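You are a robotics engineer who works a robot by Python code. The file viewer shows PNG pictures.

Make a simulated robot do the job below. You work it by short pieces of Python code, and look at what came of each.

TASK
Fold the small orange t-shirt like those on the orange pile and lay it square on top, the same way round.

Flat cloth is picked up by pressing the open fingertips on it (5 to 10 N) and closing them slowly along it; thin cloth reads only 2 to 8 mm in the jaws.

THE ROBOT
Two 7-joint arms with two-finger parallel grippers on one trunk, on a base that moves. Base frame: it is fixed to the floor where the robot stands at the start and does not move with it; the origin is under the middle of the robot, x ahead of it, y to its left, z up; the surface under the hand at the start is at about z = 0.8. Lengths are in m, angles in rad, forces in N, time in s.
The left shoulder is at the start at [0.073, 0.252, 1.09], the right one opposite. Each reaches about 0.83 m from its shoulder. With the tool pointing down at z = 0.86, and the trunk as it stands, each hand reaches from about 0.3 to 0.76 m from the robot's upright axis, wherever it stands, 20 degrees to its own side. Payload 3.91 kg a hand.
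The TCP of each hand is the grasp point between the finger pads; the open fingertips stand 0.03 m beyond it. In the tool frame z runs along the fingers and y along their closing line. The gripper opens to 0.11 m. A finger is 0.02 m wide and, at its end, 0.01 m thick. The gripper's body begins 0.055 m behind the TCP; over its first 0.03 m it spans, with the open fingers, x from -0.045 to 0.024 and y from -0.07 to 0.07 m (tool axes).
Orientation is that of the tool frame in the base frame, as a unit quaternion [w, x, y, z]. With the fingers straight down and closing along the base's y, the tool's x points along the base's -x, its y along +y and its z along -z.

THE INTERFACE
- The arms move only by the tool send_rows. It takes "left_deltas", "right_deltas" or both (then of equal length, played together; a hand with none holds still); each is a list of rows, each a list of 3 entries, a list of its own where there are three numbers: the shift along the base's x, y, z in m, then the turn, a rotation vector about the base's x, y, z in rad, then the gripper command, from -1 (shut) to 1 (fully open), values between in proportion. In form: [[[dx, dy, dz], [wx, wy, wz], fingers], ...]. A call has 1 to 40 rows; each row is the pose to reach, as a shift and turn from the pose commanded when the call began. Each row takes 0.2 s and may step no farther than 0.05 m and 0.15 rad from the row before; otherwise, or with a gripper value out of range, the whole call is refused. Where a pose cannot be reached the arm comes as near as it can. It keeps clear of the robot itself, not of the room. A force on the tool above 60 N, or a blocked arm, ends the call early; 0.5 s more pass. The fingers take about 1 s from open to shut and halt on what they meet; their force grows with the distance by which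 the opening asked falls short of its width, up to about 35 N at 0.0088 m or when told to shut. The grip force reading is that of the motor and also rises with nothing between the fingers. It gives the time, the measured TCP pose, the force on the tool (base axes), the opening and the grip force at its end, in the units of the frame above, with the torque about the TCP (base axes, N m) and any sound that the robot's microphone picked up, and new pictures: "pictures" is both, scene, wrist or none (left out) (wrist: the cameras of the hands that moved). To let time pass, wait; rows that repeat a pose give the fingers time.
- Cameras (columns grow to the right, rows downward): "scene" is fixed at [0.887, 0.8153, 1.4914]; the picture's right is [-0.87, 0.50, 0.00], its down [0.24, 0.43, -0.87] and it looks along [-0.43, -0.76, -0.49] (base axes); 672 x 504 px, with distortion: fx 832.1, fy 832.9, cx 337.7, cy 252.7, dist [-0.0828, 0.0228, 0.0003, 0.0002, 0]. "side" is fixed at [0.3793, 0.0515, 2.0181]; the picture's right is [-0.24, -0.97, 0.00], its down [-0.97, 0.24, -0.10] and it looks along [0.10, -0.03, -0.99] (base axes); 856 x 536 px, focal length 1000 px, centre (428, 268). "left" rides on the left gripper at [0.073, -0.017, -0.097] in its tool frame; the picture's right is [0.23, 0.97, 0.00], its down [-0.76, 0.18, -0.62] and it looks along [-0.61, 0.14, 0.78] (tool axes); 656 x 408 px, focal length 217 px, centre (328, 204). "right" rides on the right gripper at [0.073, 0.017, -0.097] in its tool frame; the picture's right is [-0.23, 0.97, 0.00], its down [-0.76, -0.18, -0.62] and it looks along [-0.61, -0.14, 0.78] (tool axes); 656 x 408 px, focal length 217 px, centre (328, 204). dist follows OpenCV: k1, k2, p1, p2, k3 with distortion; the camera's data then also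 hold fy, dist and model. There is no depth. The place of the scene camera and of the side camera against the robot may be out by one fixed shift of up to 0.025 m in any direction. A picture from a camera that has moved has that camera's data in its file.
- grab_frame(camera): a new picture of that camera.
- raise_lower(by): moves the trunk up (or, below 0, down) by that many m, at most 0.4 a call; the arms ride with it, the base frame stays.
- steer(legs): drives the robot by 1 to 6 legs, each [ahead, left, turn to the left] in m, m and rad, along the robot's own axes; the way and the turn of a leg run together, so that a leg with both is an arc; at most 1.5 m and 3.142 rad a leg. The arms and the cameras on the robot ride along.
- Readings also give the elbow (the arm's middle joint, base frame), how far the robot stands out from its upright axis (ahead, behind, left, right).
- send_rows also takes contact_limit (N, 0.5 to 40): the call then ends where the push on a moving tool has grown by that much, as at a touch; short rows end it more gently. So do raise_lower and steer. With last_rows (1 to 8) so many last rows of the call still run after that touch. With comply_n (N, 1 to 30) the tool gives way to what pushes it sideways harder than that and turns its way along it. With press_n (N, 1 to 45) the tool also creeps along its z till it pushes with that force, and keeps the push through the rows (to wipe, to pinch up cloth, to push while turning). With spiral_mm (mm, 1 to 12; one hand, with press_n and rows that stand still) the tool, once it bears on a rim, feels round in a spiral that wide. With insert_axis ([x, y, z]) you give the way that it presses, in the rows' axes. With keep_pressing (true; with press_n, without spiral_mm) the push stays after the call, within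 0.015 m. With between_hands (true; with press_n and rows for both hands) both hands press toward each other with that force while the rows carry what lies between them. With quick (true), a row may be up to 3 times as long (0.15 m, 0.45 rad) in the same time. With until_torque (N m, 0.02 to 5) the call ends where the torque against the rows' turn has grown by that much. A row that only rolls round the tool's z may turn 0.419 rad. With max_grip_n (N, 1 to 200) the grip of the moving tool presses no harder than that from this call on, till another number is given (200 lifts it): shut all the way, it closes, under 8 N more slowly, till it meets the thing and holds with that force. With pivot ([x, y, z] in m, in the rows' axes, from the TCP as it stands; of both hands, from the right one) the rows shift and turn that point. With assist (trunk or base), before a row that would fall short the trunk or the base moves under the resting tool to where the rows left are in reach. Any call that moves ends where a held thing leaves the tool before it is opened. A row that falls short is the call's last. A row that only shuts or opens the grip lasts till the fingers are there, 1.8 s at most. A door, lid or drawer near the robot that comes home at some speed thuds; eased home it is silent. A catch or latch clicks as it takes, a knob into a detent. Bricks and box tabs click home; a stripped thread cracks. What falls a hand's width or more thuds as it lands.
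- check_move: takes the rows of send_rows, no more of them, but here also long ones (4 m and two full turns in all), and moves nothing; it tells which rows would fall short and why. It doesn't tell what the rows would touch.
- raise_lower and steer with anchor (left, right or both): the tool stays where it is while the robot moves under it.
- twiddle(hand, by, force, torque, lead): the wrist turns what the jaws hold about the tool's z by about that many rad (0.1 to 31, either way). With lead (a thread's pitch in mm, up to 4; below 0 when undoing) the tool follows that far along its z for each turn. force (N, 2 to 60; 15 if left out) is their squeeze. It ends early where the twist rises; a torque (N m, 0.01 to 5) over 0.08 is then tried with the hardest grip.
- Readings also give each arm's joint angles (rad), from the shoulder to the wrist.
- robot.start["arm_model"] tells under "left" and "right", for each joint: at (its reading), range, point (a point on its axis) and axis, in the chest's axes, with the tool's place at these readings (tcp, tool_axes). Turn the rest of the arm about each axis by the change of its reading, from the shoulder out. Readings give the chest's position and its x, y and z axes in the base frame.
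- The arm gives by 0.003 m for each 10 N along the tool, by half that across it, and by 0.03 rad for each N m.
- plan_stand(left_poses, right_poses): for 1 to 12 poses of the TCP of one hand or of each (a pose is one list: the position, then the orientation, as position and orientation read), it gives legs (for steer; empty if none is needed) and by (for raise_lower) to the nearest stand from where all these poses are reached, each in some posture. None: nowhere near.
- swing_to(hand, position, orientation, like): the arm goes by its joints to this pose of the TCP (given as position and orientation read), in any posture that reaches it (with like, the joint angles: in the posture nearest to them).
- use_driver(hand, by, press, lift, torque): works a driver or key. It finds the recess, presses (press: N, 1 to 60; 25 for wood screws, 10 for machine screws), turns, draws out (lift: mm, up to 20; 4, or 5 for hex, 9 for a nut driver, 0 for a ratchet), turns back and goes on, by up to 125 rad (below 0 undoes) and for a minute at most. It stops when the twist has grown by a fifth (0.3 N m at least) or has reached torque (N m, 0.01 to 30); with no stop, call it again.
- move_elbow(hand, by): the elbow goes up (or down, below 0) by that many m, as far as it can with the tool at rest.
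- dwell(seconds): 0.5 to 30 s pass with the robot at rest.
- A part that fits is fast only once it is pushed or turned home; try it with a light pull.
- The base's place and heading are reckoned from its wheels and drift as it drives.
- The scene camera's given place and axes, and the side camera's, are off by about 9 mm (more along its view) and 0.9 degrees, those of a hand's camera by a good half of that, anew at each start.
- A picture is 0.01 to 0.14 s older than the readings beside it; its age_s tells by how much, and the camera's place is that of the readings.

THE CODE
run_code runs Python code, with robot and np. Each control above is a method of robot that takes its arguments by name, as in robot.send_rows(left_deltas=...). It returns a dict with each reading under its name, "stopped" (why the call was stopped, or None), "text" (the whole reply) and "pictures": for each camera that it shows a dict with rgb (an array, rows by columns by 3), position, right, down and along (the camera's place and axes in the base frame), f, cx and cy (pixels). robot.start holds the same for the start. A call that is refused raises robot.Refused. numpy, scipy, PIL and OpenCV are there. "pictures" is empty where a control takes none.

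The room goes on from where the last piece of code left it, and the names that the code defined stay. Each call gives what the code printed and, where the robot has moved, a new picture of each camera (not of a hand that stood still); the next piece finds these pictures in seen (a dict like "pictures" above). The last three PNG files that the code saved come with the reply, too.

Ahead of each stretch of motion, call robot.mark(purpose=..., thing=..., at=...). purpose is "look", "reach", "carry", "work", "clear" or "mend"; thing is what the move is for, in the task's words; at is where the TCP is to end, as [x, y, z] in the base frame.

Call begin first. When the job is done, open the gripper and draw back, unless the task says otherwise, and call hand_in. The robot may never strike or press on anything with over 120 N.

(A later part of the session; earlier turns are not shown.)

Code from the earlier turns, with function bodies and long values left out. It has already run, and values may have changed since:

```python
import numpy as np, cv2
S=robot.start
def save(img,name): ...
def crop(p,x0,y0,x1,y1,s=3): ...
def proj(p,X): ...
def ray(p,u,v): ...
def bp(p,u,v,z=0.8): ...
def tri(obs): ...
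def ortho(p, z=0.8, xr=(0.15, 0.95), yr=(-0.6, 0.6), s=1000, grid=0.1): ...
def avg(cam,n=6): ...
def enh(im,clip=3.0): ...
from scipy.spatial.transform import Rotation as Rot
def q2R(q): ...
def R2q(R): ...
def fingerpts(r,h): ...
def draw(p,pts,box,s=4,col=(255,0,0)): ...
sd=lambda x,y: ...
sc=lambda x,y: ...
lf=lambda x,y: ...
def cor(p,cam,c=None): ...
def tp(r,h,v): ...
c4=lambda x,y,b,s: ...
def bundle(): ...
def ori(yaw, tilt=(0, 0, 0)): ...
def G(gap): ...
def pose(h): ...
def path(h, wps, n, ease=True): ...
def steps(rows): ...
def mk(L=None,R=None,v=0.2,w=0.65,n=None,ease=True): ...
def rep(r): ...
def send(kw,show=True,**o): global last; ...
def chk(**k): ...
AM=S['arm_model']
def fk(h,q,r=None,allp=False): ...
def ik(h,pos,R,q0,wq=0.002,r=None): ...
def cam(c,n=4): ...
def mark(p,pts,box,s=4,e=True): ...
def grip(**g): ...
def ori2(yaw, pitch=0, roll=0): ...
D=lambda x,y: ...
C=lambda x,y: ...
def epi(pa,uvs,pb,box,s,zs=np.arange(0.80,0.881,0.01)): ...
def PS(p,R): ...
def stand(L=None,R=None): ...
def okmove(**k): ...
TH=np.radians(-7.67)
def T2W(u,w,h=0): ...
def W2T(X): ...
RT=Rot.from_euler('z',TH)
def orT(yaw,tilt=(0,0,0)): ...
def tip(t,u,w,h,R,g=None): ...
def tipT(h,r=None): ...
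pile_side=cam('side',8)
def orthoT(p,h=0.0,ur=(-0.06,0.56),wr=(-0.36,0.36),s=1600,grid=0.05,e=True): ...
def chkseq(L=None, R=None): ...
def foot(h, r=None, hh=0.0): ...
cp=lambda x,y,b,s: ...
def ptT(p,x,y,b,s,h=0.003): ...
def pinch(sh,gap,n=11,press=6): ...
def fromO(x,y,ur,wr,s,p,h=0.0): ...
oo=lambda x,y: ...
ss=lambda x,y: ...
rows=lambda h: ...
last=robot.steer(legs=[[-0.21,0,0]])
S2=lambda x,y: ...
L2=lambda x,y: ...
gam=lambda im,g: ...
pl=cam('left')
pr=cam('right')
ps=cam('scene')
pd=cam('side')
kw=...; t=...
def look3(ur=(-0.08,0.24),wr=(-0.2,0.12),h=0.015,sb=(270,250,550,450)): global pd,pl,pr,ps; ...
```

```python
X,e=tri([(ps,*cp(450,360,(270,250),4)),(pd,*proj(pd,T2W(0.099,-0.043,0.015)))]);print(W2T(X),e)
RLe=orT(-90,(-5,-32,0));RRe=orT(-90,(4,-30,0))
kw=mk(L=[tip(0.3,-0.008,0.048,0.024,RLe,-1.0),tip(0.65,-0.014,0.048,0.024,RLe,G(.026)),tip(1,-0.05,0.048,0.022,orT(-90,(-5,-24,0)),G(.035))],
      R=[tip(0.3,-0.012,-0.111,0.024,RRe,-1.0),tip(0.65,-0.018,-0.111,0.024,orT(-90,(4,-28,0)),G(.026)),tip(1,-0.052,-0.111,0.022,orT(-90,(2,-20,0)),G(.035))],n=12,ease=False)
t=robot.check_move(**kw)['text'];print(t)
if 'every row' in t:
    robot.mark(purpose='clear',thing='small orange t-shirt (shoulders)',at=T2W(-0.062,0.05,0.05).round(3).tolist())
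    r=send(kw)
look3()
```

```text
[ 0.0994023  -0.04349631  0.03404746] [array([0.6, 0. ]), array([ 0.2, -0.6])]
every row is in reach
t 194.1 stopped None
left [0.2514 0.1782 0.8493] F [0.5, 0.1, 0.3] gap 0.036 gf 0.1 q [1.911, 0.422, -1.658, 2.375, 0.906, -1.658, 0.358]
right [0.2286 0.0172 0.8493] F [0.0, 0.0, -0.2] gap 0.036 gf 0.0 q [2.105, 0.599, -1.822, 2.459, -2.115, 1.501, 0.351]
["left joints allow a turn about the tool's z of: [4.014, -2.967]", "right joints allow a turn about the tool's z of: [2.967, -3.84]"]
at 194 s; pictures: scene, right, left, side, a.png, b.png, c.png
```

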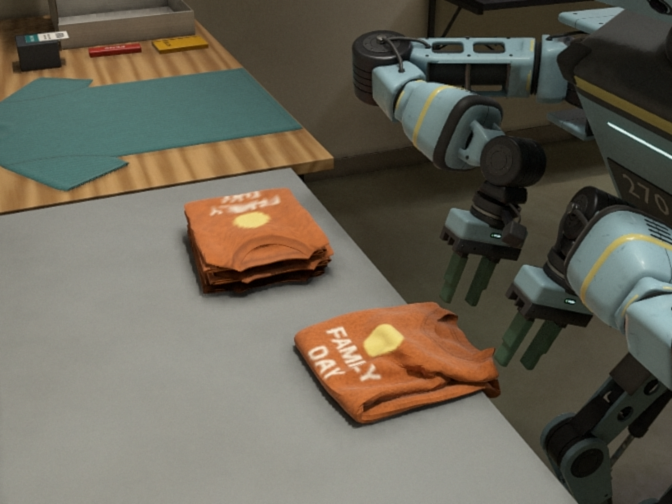

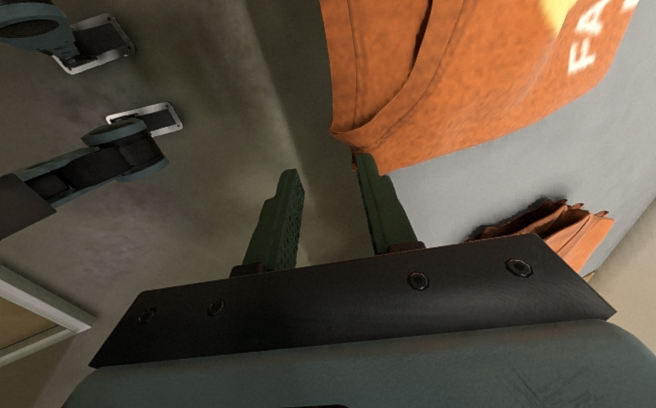

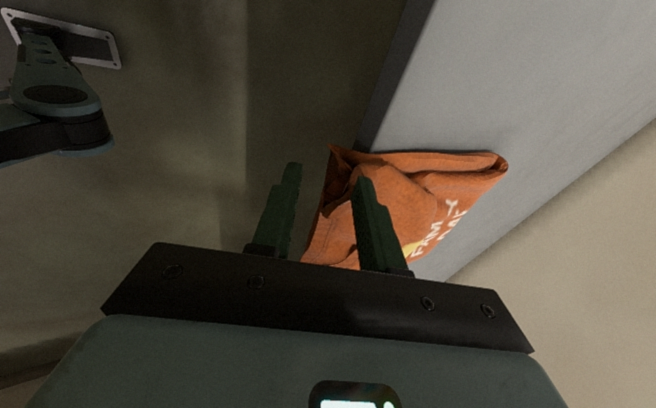

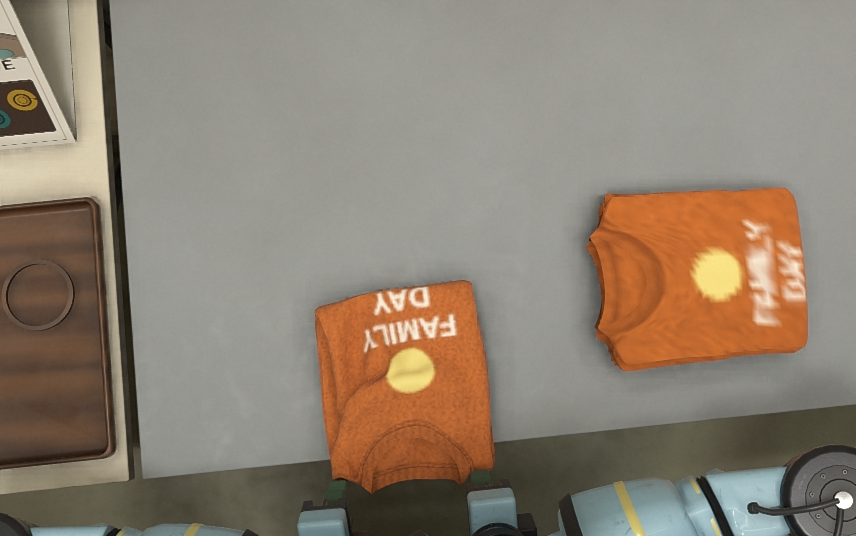

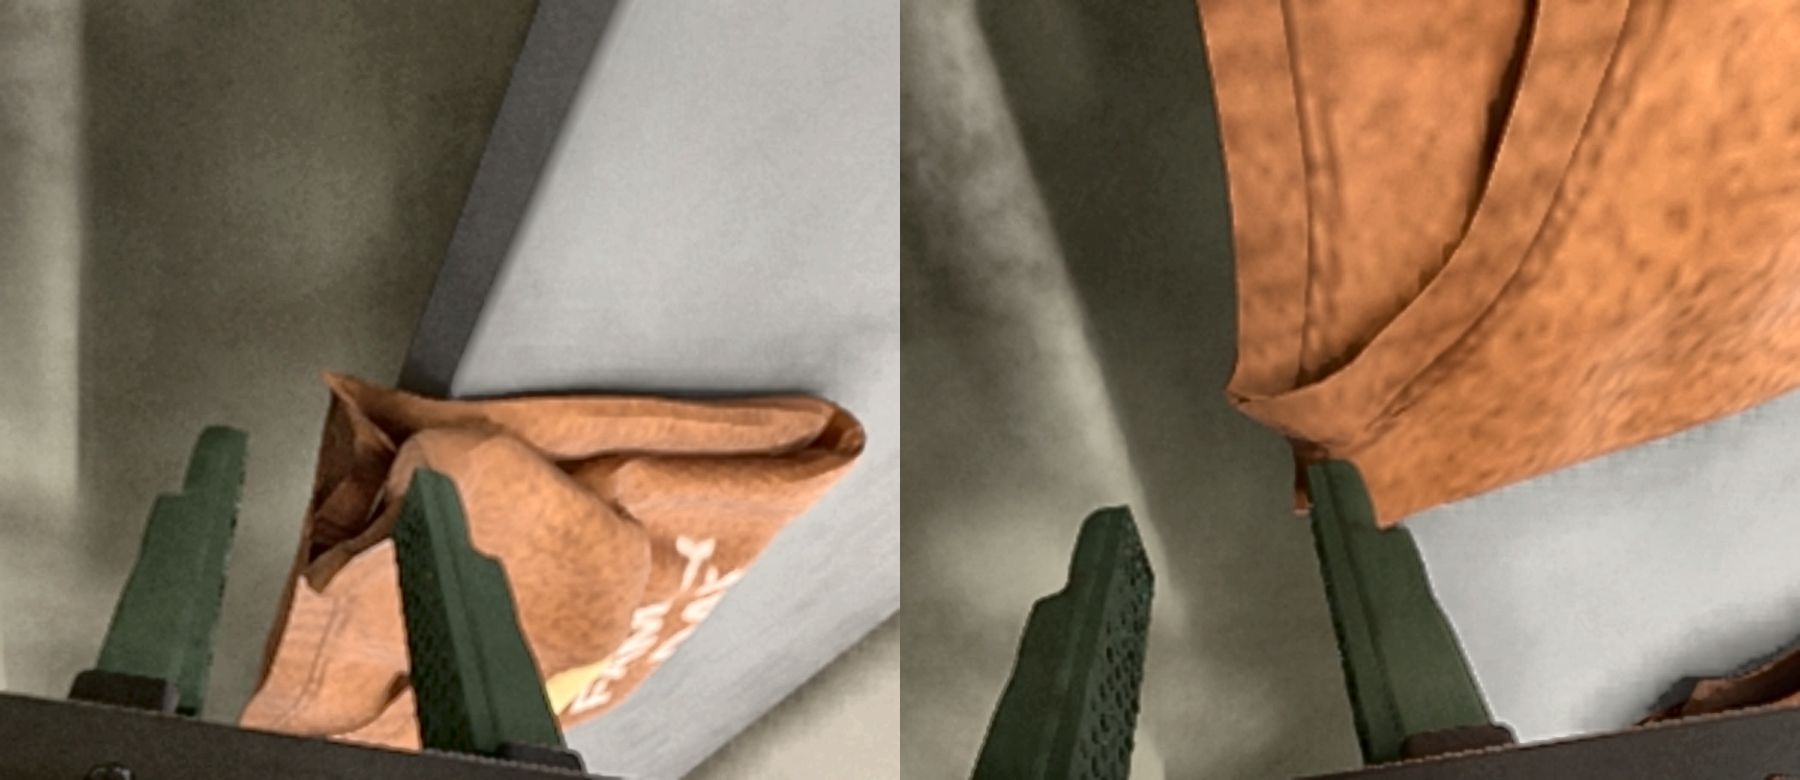

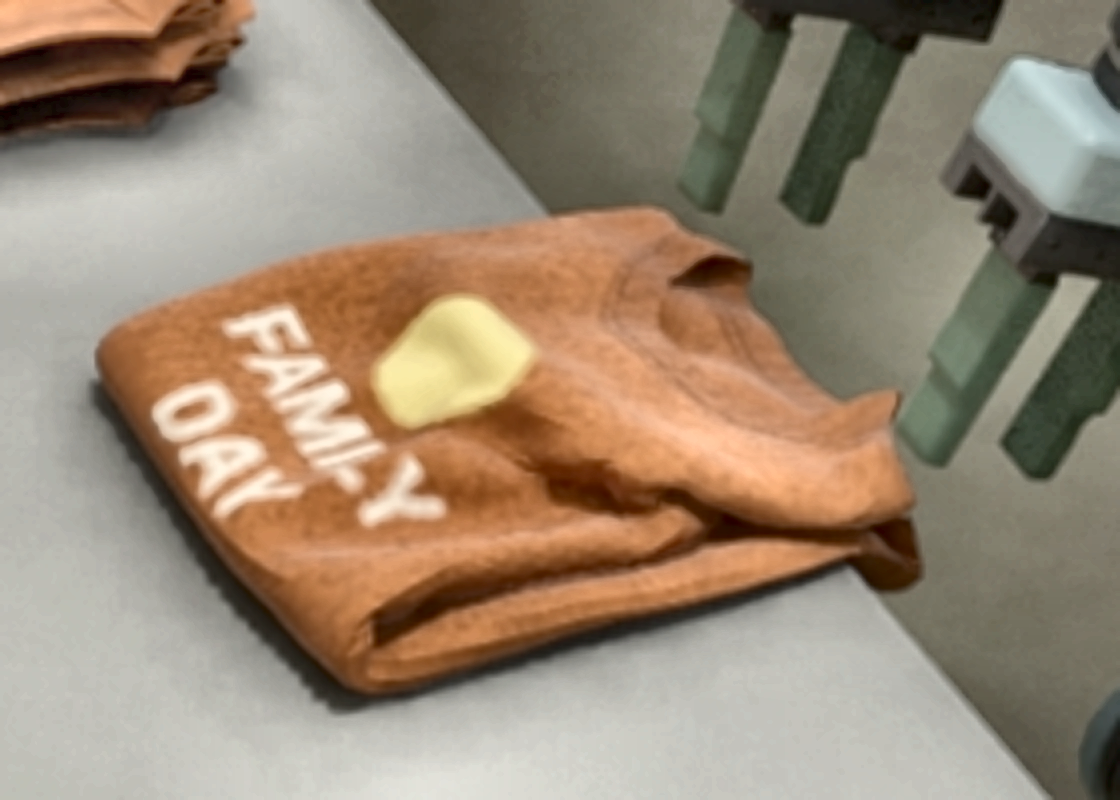

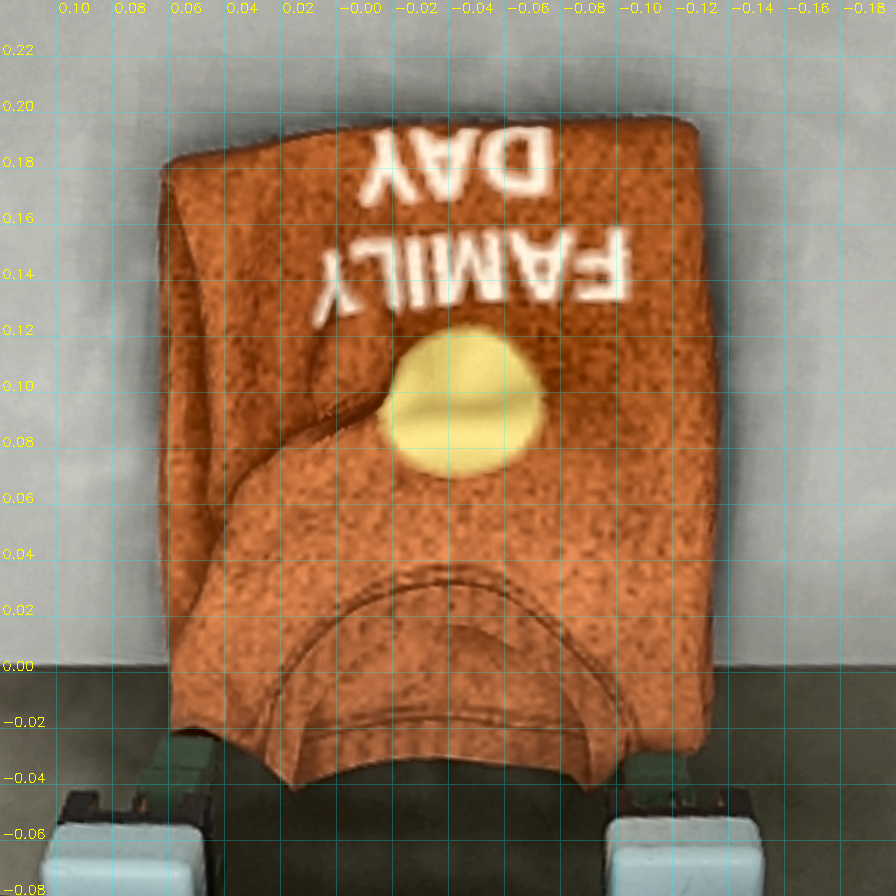

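```python
import time
def fast_setup(h):
    m=AM[h];A=np.array(m['axis']);A/=np.linalg.norm(A,axis=1)[:,None]
    return A,np.array(m['point']),np.array(m['at']),np.array(m['tcp']),np.array(m['tool_axes']).T,np.array(m['range'])
FS={h:fast_setup(h) for h in AM}
def rod(a,t):
    K=np.array([[0,-a[2],a[1]],[a[2],0,-a[0]],[-a[1],a[0],0]]);return np.eye(3)+np.sin(t)*K+(1-np.cos(t))*K@K
def fkj(h,q):
    A,Pp,at,tc,T,_=FS[h];R=np.eye(3);t=np.zeros(3);ps_=[];ax=[]
    for i in range(7):
        ps_.append(R@Pp[i]+t);ax.append(R@A[i]);Ri=rod(A[i],q[i]-at[i]);t=t+R@(Pp[i]-Ri@Pp[i]);R=R@Ri
    p=R@tc+t;ax=np.array(ax);ps_=np.array(ps_)
    return p,R@T,np.vstack([np.cross(ax,p-ps_).T,ax.T]),ps_
C0=np.array(S['chest axes']).T;c0=np.array([0.0553,0,1.1002])
def chest(bu,bw,th):
    Rb=Rot.from_euler('z',TH+np.radians(th)).as_matrix();b=T2W(bu,bw);b[2]=0
    return b+Rb@c0,Rb@C0,b,Rb
def ikf(h,ch,pos,R,q,it=25):
    c,C=ch[:2];p=C.T@(pos-c);Rm=C.T@R.as_matrix();rg=FS[h][5];mid=rg.mean(1);hw=(rg[:,1]-rg[:,0])/2;q=q.copy()
    for k in range(it):
        f,Rf,J,pp=fkj(h,q);E=Rm@Rf.T
        e=np.r_[p-f,0.5*np.array([E[2,1]-E[1,2],E[0,2]-E[2,0],E[1,0]-E[0,1]])]
        Jp=J.T@np.linalg.inv(J@J.T+1e-4*np.eye(6));z=-((q-mid)/hw)**5*0.5
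        d=Jp@e+(np.eye(7)-Jp@J)@z*(k<it-4);d*=min(1,0.35/(np.abs(d).max()+1e-9));q=np.clip(q+d,rg[:,0],rg[:,1])
    f,Rf,J,pp=fkj(h,q);err=np.linalg.norm(p-f)+0.2*np.linalg.norm(Rm-Rf)
    return q,err,np.minimum(q-rg[:,0],rg[:,1]-q),pp@C.T+c
HW=0.074
def bund(h,u,w,hh,phi,droop,psi,a0=78):
    # tips' midpoint (u,w,hh); phi: heading of the bundle (open end -> fold) in table axes; droop: pitch of the held edge, deg
    B=RT*Rot.from_euler('z',phi,degrees=True)*Rot.from_euler('y',droop,degrees=True)
    R=B*Rot.from_euler('z',psi,degrees=True)*ori(-90,(0,-a0,0))
    p=T2W(u,w,hh)+B.apply([0,HW if h=='left' else -HW,0])
    return p-R.apply([0,0,0.03]),R
LAY=[(0.172,-0.46,0.29,-91,30),(0.173,-0.40,0.21,-91,25),(0.175,-0.308,0.064,-91,8),(0.175,-0.25,0.075,-91,8)]
q00={'left':np.array([1.95,0.3,-1.6,1.8,0.9,-1.2,0.2]),'right':np.array([2.1,0.5,-1.8,1.9,-2.2,1.2,0.2])}
t0=time.time();res={}
for th in(-20,-35,-50):
  for bu in(-0.29,-0.36):
    for bw in(-0.25,-0.15,-0.05,0.05):
      ch=chest(bu,bw,th);line=[]
      for h,psis in(('left',(-15,10)),('right',(20,45))):
        for psi in psis:
          q=q00[h];m=9;mw=9
          for k in LAY[:3]:
            q,err,mg,pp=ikf(h,ch,*bund(h,*k,psi),q,18)
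            m=min(m,mg.min() if err<2e-3 else -err);mw=min(mw,(ch[3].T@(pp[5]-ch[2]))[0])
          line.append('%s%+d:%5.2f(%.2f)'%(h[0],psi,m,mw))
      print(th,bu,bw,' '.join(line))
print(time.time()-t0)
```

```text
-20 -0.29 -0.25 l-15: 0.40(0.51) l+10: 0.48(0.43) r+20:-0.20(0.29) r+45:-0.14(0.23)
-20 -0.29 -0.15 l-15: 0.45(0.55) l+10: 0.59(0.46) r+20:-0.04(0.31) r+45:-0.01(0.24)
-20 -0.29 -0.05 l-15:-0.84(0.45) l+10: 0.27(0.49) r+20: 0.07(0.32) r+45: 0.02(0.26)
-20 -0.29 0.05 l-15:-0.16(0.62) l+10:-0.09(0.53) r+20: 0.10(0.36) r+45: 0.04(0.30)
-20 -0.36 -0.25 l-15: 0.26(0.58) l+10: 0.65(0.49) r+20:-0.21(0.36) r+45:-0.10(0.30)
-20 -0.36 -0.15 l-15: 0.16(0.61) l+10: 0.55(0.53) r+20:-0.04(0.38) r+45: 0.05(0.30)
-20 -0.36 -0.05 l-15:-0.90(0.45) l+10: 0.10(0.56) r+20: 0.09(0.39) r+45: 0.17(0.33)
-20 -0.36 0.05 l-15:-0.20(0.65) l+10:-1.17(0.45) r+20: 0.15(0.42) r+45: 0.16(0.36)
-35 -0.29 -0.25 l-15: 0.43(0.41) l+10: 0.28(0.33) r+20:-0.34(0.26) r+45:-0.23(0.21)
-35 -0.29 -0.15 l-15: 0.52(0.47) l+10: 0.36(0.39) r+20:-0.16(0.31) r+45:-0.07(0.24)
-35 -0.29 -0.05 l-15: 0.58(0.53) l+10: 0.54(0.45) r+20:-0.01(0.30) r+45: 0.10(0.26)
-35 -0.29 0.05 l-15:-0.88(0.45) l+10: 0.34(0.50) r+20: 0.14(0.36) r+45: 0.20(0.32)
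-35 -0.36 -0.25 l-15: 0.33(0.47) l+10: 0.52(0.39) r+20:-0.36(0.35) r+45:-0.24(0.27)
-35 -0.36 -0.15 l-15: 0.39(0.53) l+10: 0.60(0.45) r+20:-0.19(0.37) r+45:-0.07(0.29)
-35 -0.36 -0.05 l-15: 0.35(0.58) l+10: 0.68(0.50) r+20:-0.03(0.37) r+45: 0.12(0.32)
-35 -0.36 0.05 l-15:-0.08(0.64) l+10:-1.05(0.45) r+20: 0.18(0.41) r+45: 0.23(0.38)
-50 -0.29 -0.25 l-15: 0.08(0.28) l+10: 0.09(0.21) r+20:-0.48(0.25) r+45:-0.36(0.19)
-50 -0.29 -0.15 l-15:-0.09(0.35) l+10: 0.19(0.29) r+20:-0.29(0.27) r+45:-0.17(0.24)
-50 -0.29 -0.05 l-15: 0.61(0.43) l+10: 0.32(0.37) r+20:-0.13(0.32) r+45:-0.01(0.24)
-50 -0.29 0.05 l-15: 0.69(0.51) l+10: 0.53(0.44) r+20: 0.03(0.33) r+45: 0.16(0.32)
-50 -0.36 -0.25 l-15:-0.03(0.32) l+10: 0.16(0.26) r+20:-0.53(0.35) r+45:-0.40(0.27)
-50 -0.36 -0.15 l-15: 0.41(0.40) l+10: 0.42(0.34) r+20:-0.36(0.36) r+45:-0.20(0.30)
-50 -0.36 -0.05 l-15: 0.48(0.48) l+10: 0.53(0.41) r+20:-0.20(0.39) r+45:-0.04(0.30)
-50 -0.36 0.05 l-15: 0.15(0.55) l+10: 0.74(0.49) r+20:-0.05(0.40) r+45: 0.15(0.36)
1.1159205436706543
at 194 s; pictures: none, as the robot has not moved
```

```python
LAY=[(0.172,-0.47,0.31,-91,38),(0.173,-0.40,0.21,-91,30),(0.175,-0.308,0.064,-91,8),(0.175,-0.27,0.075,-91,8)]
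for th,bu,bw in[(-30,-0.32,0.0),(-35,-0.32,0.0),(-35,-0.30,0.02),(-40,-0.32,0.02),(-30,-0.32,-0.04),(-25,-0.33,-0.06)]:
    ch=chest(bu,bw,th);line=[]
    for h,psis in(('left',(5,15)),('right',(45,55,62))):
        for psi in psis:
            q=q00[h];m=(9,0)
            for k in LAY:
                q,err,mg,pp=ikf(h,ch,*bund(h,*k,psi),q,25)
                m=min(m,(mg.min() if err<2e-3 else -err,int(mg.argmin())+1))
            line.append('%s%+d:%5.2f(j%d)'%(h[0],psi,*m))
    print(th,bu,bw,' '.join(line))
print('grasp stand')
for bu in(-0.50,-0.54,-0.58):
  for bw in(-0.03,0.0,-0.06):
    ch=chest(bu,bw,0);line=[]
    for h,psi in(('left',10),('right',55)):
        q=np.array(last[h+'_joint angles']);m=(9,0)
        for k in[(-0.05,-0.035,0.0,0,0),(-0.008,-0.035,0.005,0,0),(0.05,-0.035,0.15,0,20)]:
            q,err,mg,pp=ikf(h,ch,*bund(h,*k,psi),q,30);m=min(m,(mg.min() if err<2e-3 else -err,int(mg.argmin())+1))
            if k[0]==-0.05: wr=(ch[3].T@(pp[5]-ch[2])).round(2);qq=q.round(2)
        line.append('%s %5.2f(j%d) %s %s'%(h[0],*m,wr,qq))
    print(bu,bw,' | '.join(line))
```

```text
-30 -0.32 0.0 l+5:-0.91(j1) l+15: 0.14(j2) r+45: 0.17(j6) r+55: 0.17(j3) r+62: 0.01(j5)
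-35 -0.32 0.0 l+5: 0.30(j2) l+15: 0.36(j2) r+45: 0.15(j2) r+55: 0.15(j5) r+62:-0.00(j5)
-35 -0.3 0.02 l+5: 0.21(j2) l+15: 0.28(j2) r+45: 0.19(j6) r+55: 0.11(j5) r+62:-0.02(j5)
-40 -0.32 0.02 l+5: 0.41(j2) l+15: 0.45(j2) r+45: 0.15(j2) r+55: 0.07(j5) r+62:-0.02(j5)
-30 -0.32 -0.04 l+5: 0.32(j2) l+15: 0.37(j2) r+45: 0.10(j2) r+55: 0.16(j2) r+62: 0.13(j5)
-25 -0.33 -0.06 l+5: 0.19(j2) l+15: 0.27(j2) r+45: 0.10(j2) r+55: 0.14(j4) r+62: 0.09(j4)
grasp stand
-0.5 -0.03 l  0.18(j6) [0.24 0.03 0.85] [ 0.54  0.19 -1.02  2.11 -1.13 -1.35 -0.45] | r  0.34(j4) [ 0.33 -0.26  0.85] [ 0.57  0.77 -0.62  2.17 -2.12  0.33 -1.96]
-0.5 0.0 l  0.17(j6) [0.24 0.   0.85] [ 0.57  0.11 -1.06  2.04 -1.16 -1.38 -0.45] | r  0.35(j4) [ 0.33 -0.29  0.85] [ 0.66  0.95 -0.74  2.16 -2.02  0.16 -1.95]
-0.5 -0.06 l  0.19(j6) [0.24 0.06 0.85] [ 0.53  0.28 -0.98  2.18 -1.09 -1.34 -0.44] | r  0.35(j4) [ 0.33 -0.23  0.85] [ 0.54  0.62 -0.58  2.17 -2.21  0.45 -1.98]
-0.54 -0.03 l  0.21(j6) [0.28 0.03 0.85] [ 0.7   0.21 -1.04  2.04 -1.01 -1.4  -0.41] | r  0.46(j4) [ 0.37 -0.26  0.85] [ 0.78  0.81 -0.77  2.06 -2.06  0.26 -1.92]
-0.54 0.0 l  0.19(j6) [0.28 0.   0.85] [ 0.72  0.13 -1.07  1.96 -1.04 -1.42 -0.41] | r  0.46(j4) [ 0.37 -0.29  0.85] [ 0.93  0.98 -0.98  2.05 -1.94  0.08 -1.92]
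-0.54 -0.06 l  0.22(j6) [0.28 0.06 0.85] [ 0.69  0.31 -1.02  2.1  -0.96 -1.39 -0.39] | r  0.46(j4) [ 0.37 -0.23  0.85] [ 0.71  0.65 -0.68  2.05 -2.16  0.39 -1.93]
-0.58 -0.03 l  0.25(j6) [0.32 0.03 0.85] [ 0.87  0.25 -1.09  1.95 -0.88 -1.44 -0.33] | r  0.58(j4) [ 0.41 -0.26  0.85] [ 1.03  0.84 -1.    1.93 -1.97  0.15 -1.89]
-0.58 0.0 l  0.23(j6) [0.32 0.   0.85] [ 0.88  0.16 -1.11  1.88 -0.91 -1.45 -0.34] | r  0.17(j3) [ 0.41 -0.29  0.85] [ 1.31  0.98 -1.37  1.93 -1.87 -0.07 -1.84]
-0.58 -0.06 l  0.26(j6) [0.32 0.06 0.85] [ 0.87  0.34 -1.08  2.01 -0.84 -1.43 -0.31] | r  0.59(j4) [ 0.41 -0.23  0.85] [ 0.91  0.69 -0.84  1.93 -2.09  0.29 -1.89]
at 194 s; pictures: none, as the robot has not moved
```

```python
PSI={'left':10,'right':45};A0_=72
def bw_(h,t,u,w,hh,phi=0,droop=0,g=None):
    p,R=bund(h,u,w,hh,phi,droop,PSI[h],A0_);return (t,p,R,g)
robot.mark(purpose='reach',thing='small orange t-shirt (folded, both corners of its open end)',at=bund('left',-0.01,-0.035,0.006,0,0,10,72)[0].round(3).tolist())
last=robot.steer(legs=[[-0.11,-0.045,0]]);print(last['stopped'],W2T([*last['robot x, y, heading'][:2],.8]),tipT('left'),tipT('right'))
t,kw=okmove(L=[bw_('left',1,-0.062,-0.035,0.002,g=G(.085))],R=[bw_('right',1,-0.066,-0.065,0.002,g=G(.085))],v=0.12,w=0.55)
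print(t)
if 'every row' in t: r=send(kw)
print(tipT('left'),tipT('right'))
pl=cam('left');pr=cam('right');ps=cam('scene');pd=cam('side')
edge=[T2W(0,w,0) for w in(0.08,0.04,0,-0.11,-0.15)]
save(np.hstack([mark(pl,edge,(190,40,490,280),3),mark(pr,edge,(190,20,490,260),3)]),'a.png')
save(mark(ps,np.vstack([fingerpts(last,'left'),fingerpts(last,'right')]),(330,240,600,470),4),'b.png')
```

```text
None [-0.54052558 -0.0487789   0.        ] [-0.1608  0.0022  0.0223] [-0.1637 -0.1575  0.0214]
right hand would fall short: row 8, 9, 10, 11 (row 8: joint 4, 5 at its end (1 is at the shoulder); short by 0.008 m and 0.105 rad; another posture of the arm reaches the last pose; with assist the robot looks for a place from which the rows are in reach)
[-0.1608  0.0022  0.0223] [-0.1637 -0.1575  0.0214]
at 196 s; pictures: scene, right, left, side, a.png, b.png
```

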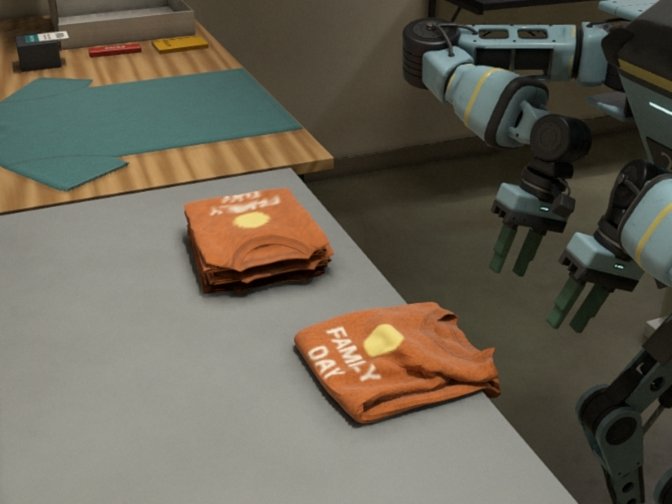

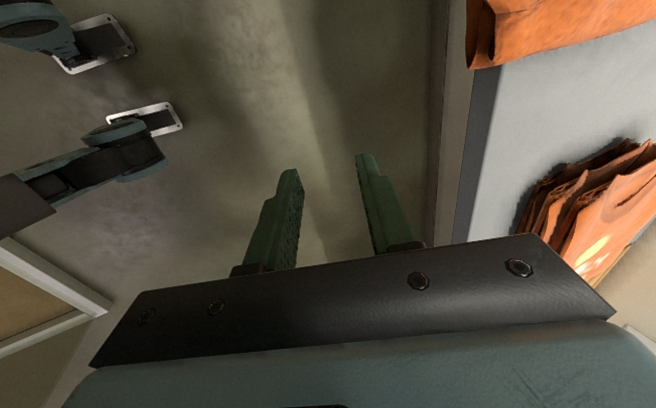

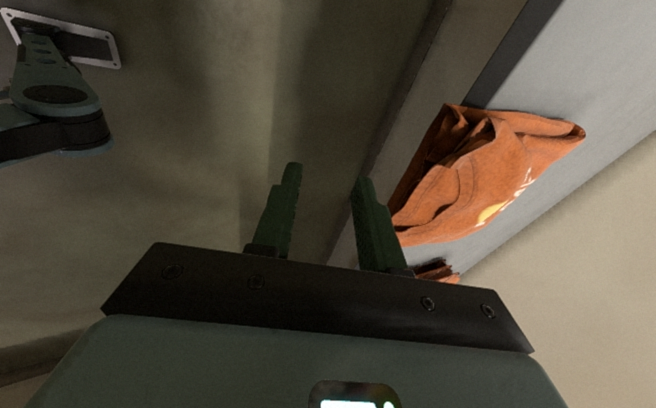

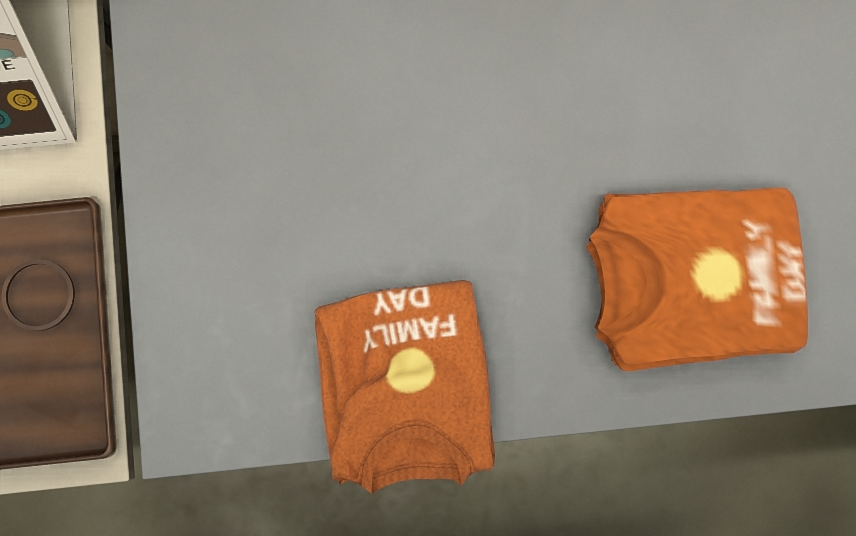

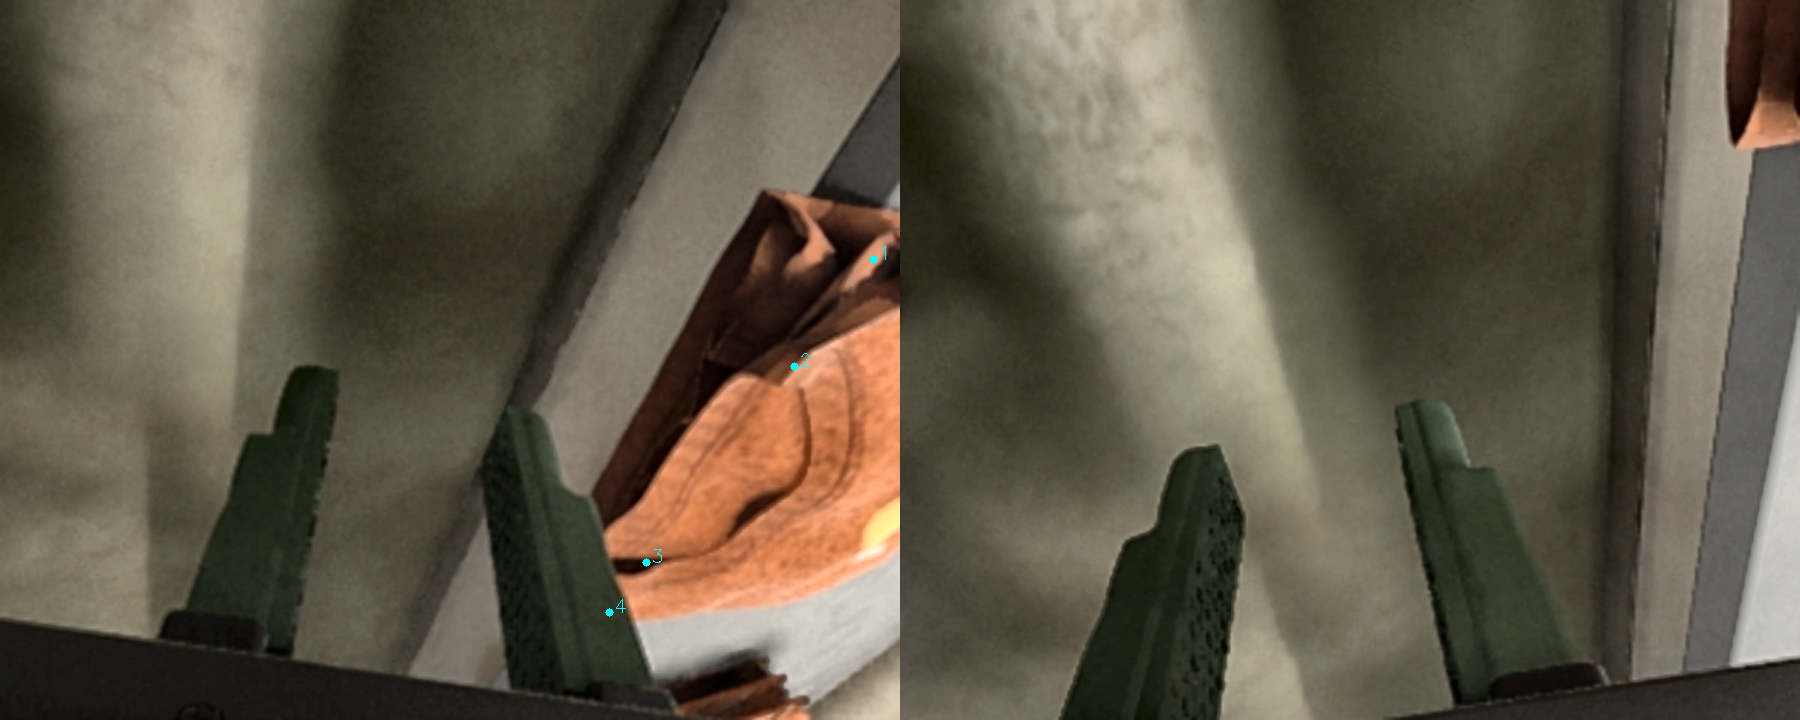

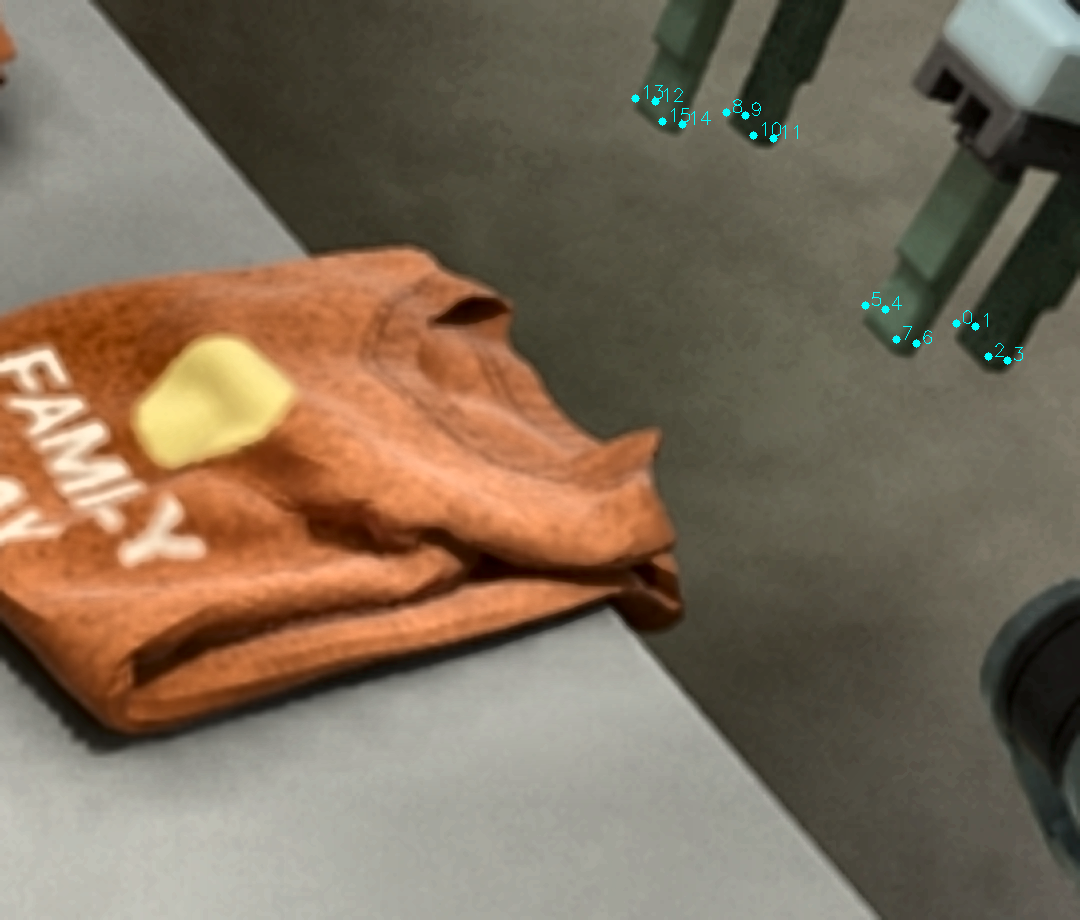

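```python
look3()
print(FS['left'][5]); print(FS['right'][5])
```

```text
[[-1.15192  2.96706]
 [-0.40143  2.56563]
 [-2.56563  2.56563]
 [ 0.03491  2.51327]
 [-2.86234  2.86234]
 [-2.00713  2.00713]
 [-3.00197  3.00197]]
[[-1.15192  2.96706]
 [-0.40143  2.56563]
 [-2.56563  2.56563]
 [ 0.03491  2.51327]
 [-2.86234  2.86234]
 [-2.00713  2.00713]
 [-3.00197  3.00197]]
at 196 s; pictures: a.png, b.png, c.png
```

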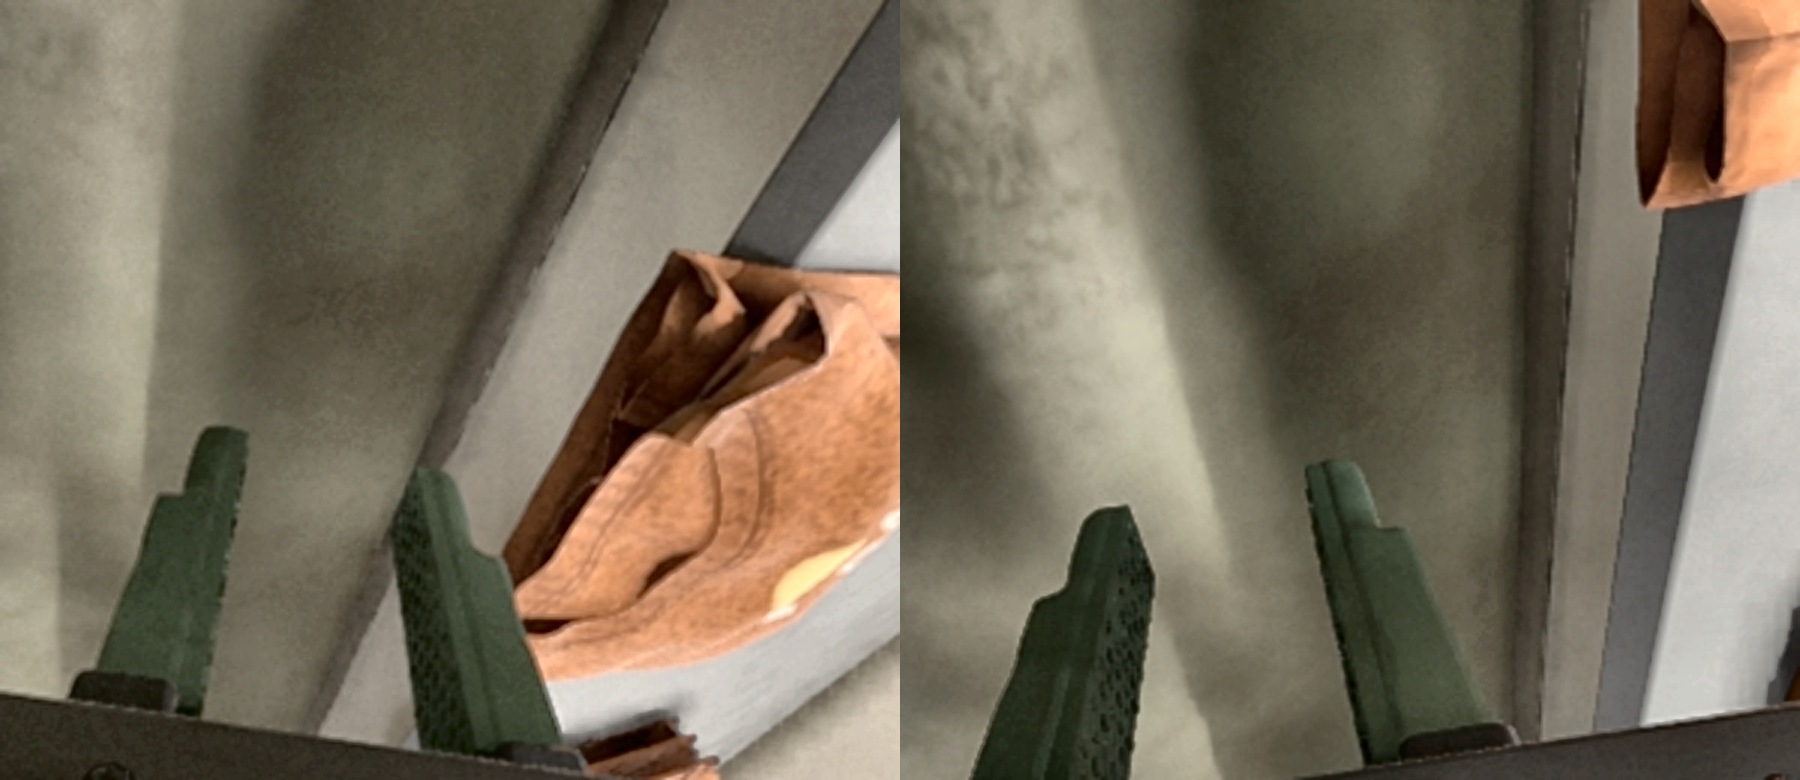

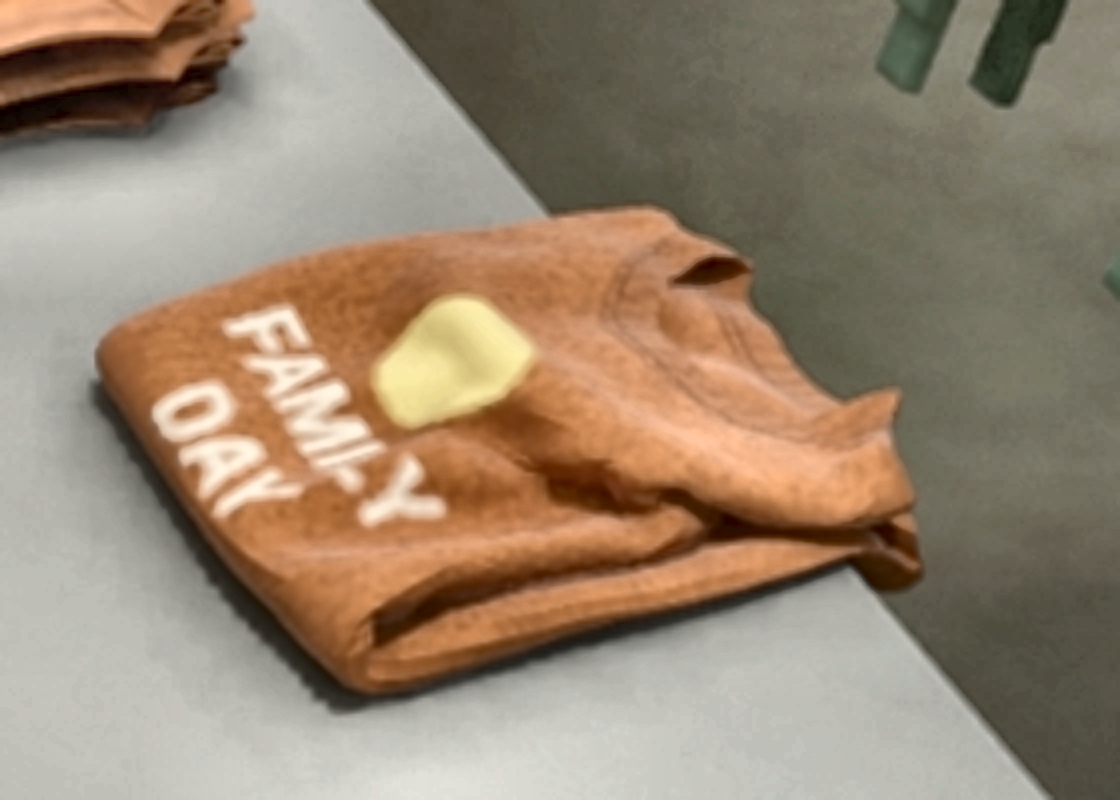

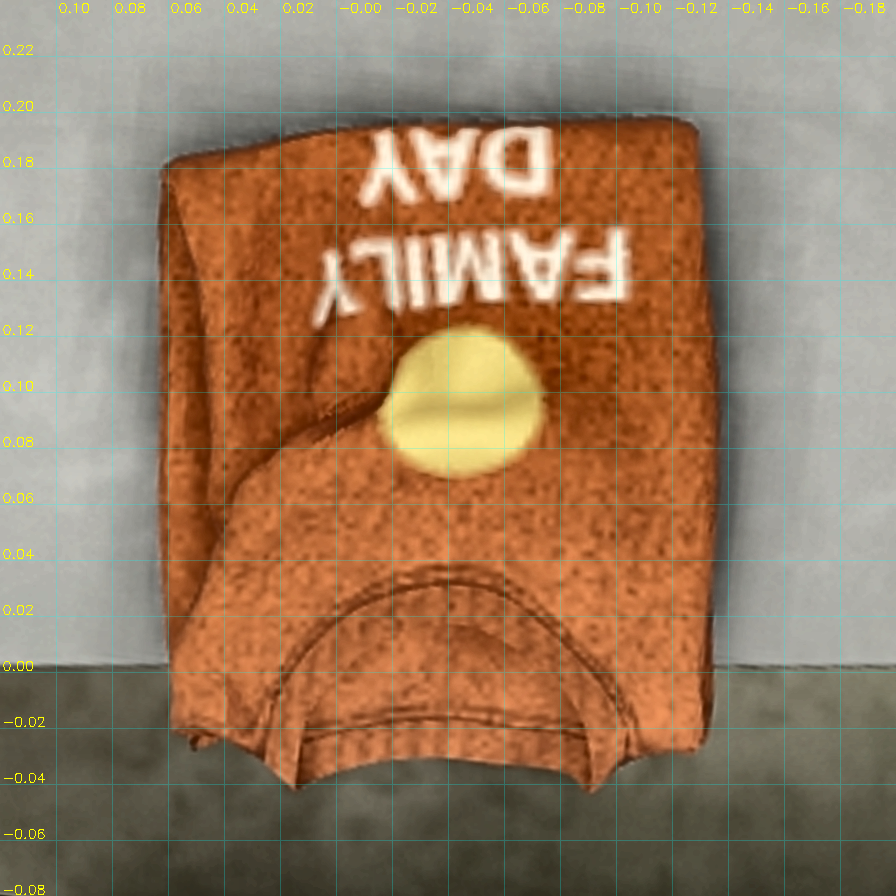

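```python
save(orthoT(pd,h=0.05,ur=(-0.1,0.45),wr=(-0.62,0.15),s=1500,grid=0.05),'a.png')
save(orthoT(pile_side,h=0.052,ur=(0.03,0.33),wr=(-0.56,-0.22),s=2800,grid=0.02),'b.png')
save(enh(gam(cv2.resize(ps['rgb'],None,fx=2,fy=2,interpolation=cv2.INTER_CUBIC),.8),1.5),'c.png')
for a0 in (72,65,60,55,50):
  for psr in (45,35,25,15):
    A0_=a0;PSI={'left':10,'right':psr}
    t,kw=okmove(L=[bw_('left',1,-0.062,-0.035,0.002,g=G(.085))], R=[bw_('right',1,-0.066,-0.065,0.002,g=G(.085))])
    print(a0,psr,t[:260].replace('\n',' | '))
```

```text
72 45 right hand would fall short: row 7, 8, 9, 10 (row 7: joint 4, 5 at its end (1 is at the shoulder); short by 0.009 m and 0.122 rad; another posture of the arm reaches the last pose; with assist the robot looks for a place from which the rows are in reach)
72 35 right hand would fall short: row 6, 7, 8, 9, 10, 11 (row 6: joint 4, 5 at its end (1 is at the shoulder); short by 0.007 m and 0.07 rad; another posture of the arm reaches the last pose; with assist the robot looks for a place from which the rows are in reach)
72 25 right hand would fall short: row 6, 7, 8, 9, 10 (row 6: joint 4, 5 at its end (1 is at the shoulder); short by 0.01 m and 0.105 rad; another posture of the arm reaches the last pose; with assist the robot looks for a place from which the rows are in reach)
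72 15 right hand would fall short: row 6, 7, 8, 9 (row 6: joint 3, 5 at its end (1 is at the shoulder); short by 0.007 m and 0.07 rad; another posture of the arm reaches the last pose; with assist the robot looks for a place from which the rows are in reach)
65 45 every row is in reach
65 35 right hand would fall short: row 6, 7, 8, 9, 10 (row 6: joint 4, 5 at its end (1 is at the shoulder); short by 0.005 m and 0.052 rad; another posture of the arm reaches the last pose; with assist the robot looks for a place from which the rows are in reach)
65 25 right hand would fall short: row 6, 7, 8, 9 (row 6: joint 5 at its end (1 is at the shoulder); short by 0.01 m and 0.105 rad; another posture of the arm reaches the last pose; with assist the robot looks for a place from which the rows are in reach)
65 15 right hand would fall short: row 6, 7, 8 (row 6: joint 3, 5 at its end (1 is at the shoulder); short by 0.007 m and 0.07 rad; another posture of the arm reaches the last pose; with assist the robot looks for a place from which the rows are in reach)
60 45 every row is in reach
60 35 right hand would fall short: row 6, 7, 8, 9 (row 6: joint 5 at its end (1 is at the shoulder); short by 0.005 m and 0.052 rad; another posture of the arm reaches the last pose; with assist the robot looks for a place from which the rows are in reach)
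60 25 right hand would fall short: row 6, 7, 8 (row 6: joint 5 at its end (1 is at the shoulder); short by 0.012 m and 0.105 rad; another posture of the arm reaches the last pose; with assist the robot looks for a place from which the rows are in reach)
60 15 right hand would fall short: row 6, 7 (row 6: joint 3, 5 at its end (1 is at the shoulder); short by 0.011 m and 0.087 rad; another posture of the arm reaches the last pose; with assist the robot looks for a place from which the rows are in reach)
55 45 every row is in reach
55 35 every row is in reach
55 25 right hand would fall short: row 7, 8 (row 7: joint 5 at its end (1 is at the shoulder); short by 0.012 m and 0.105 rad; another posture of the arm reaches the last pose; with assist the robot looks for a place from which the rows are in reach)
55 15 right hand would fall short: row 6, 7 (row 6: joint 5 at its end (1 is at the shoulder); short by 0.005 m and 0.035 rad; another posture of the arm reaches the last pose; with assist the robot looks for a place from which the rows are in reach)
50 45 every row is in reach
50 35 every row is in reach
50 25 right hand would fall short: row 7 (row 7: joint 5 at its end (1 is at the shoulder); short by 0.008 m and 0.052 rad; another posture of the arm reaches the last pose; with assist the robot looks for a place from which the rows are in reach)
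50 15 every row is in reach
at 196 s; pictures: scene, side, a.png, b.png, c.png
```

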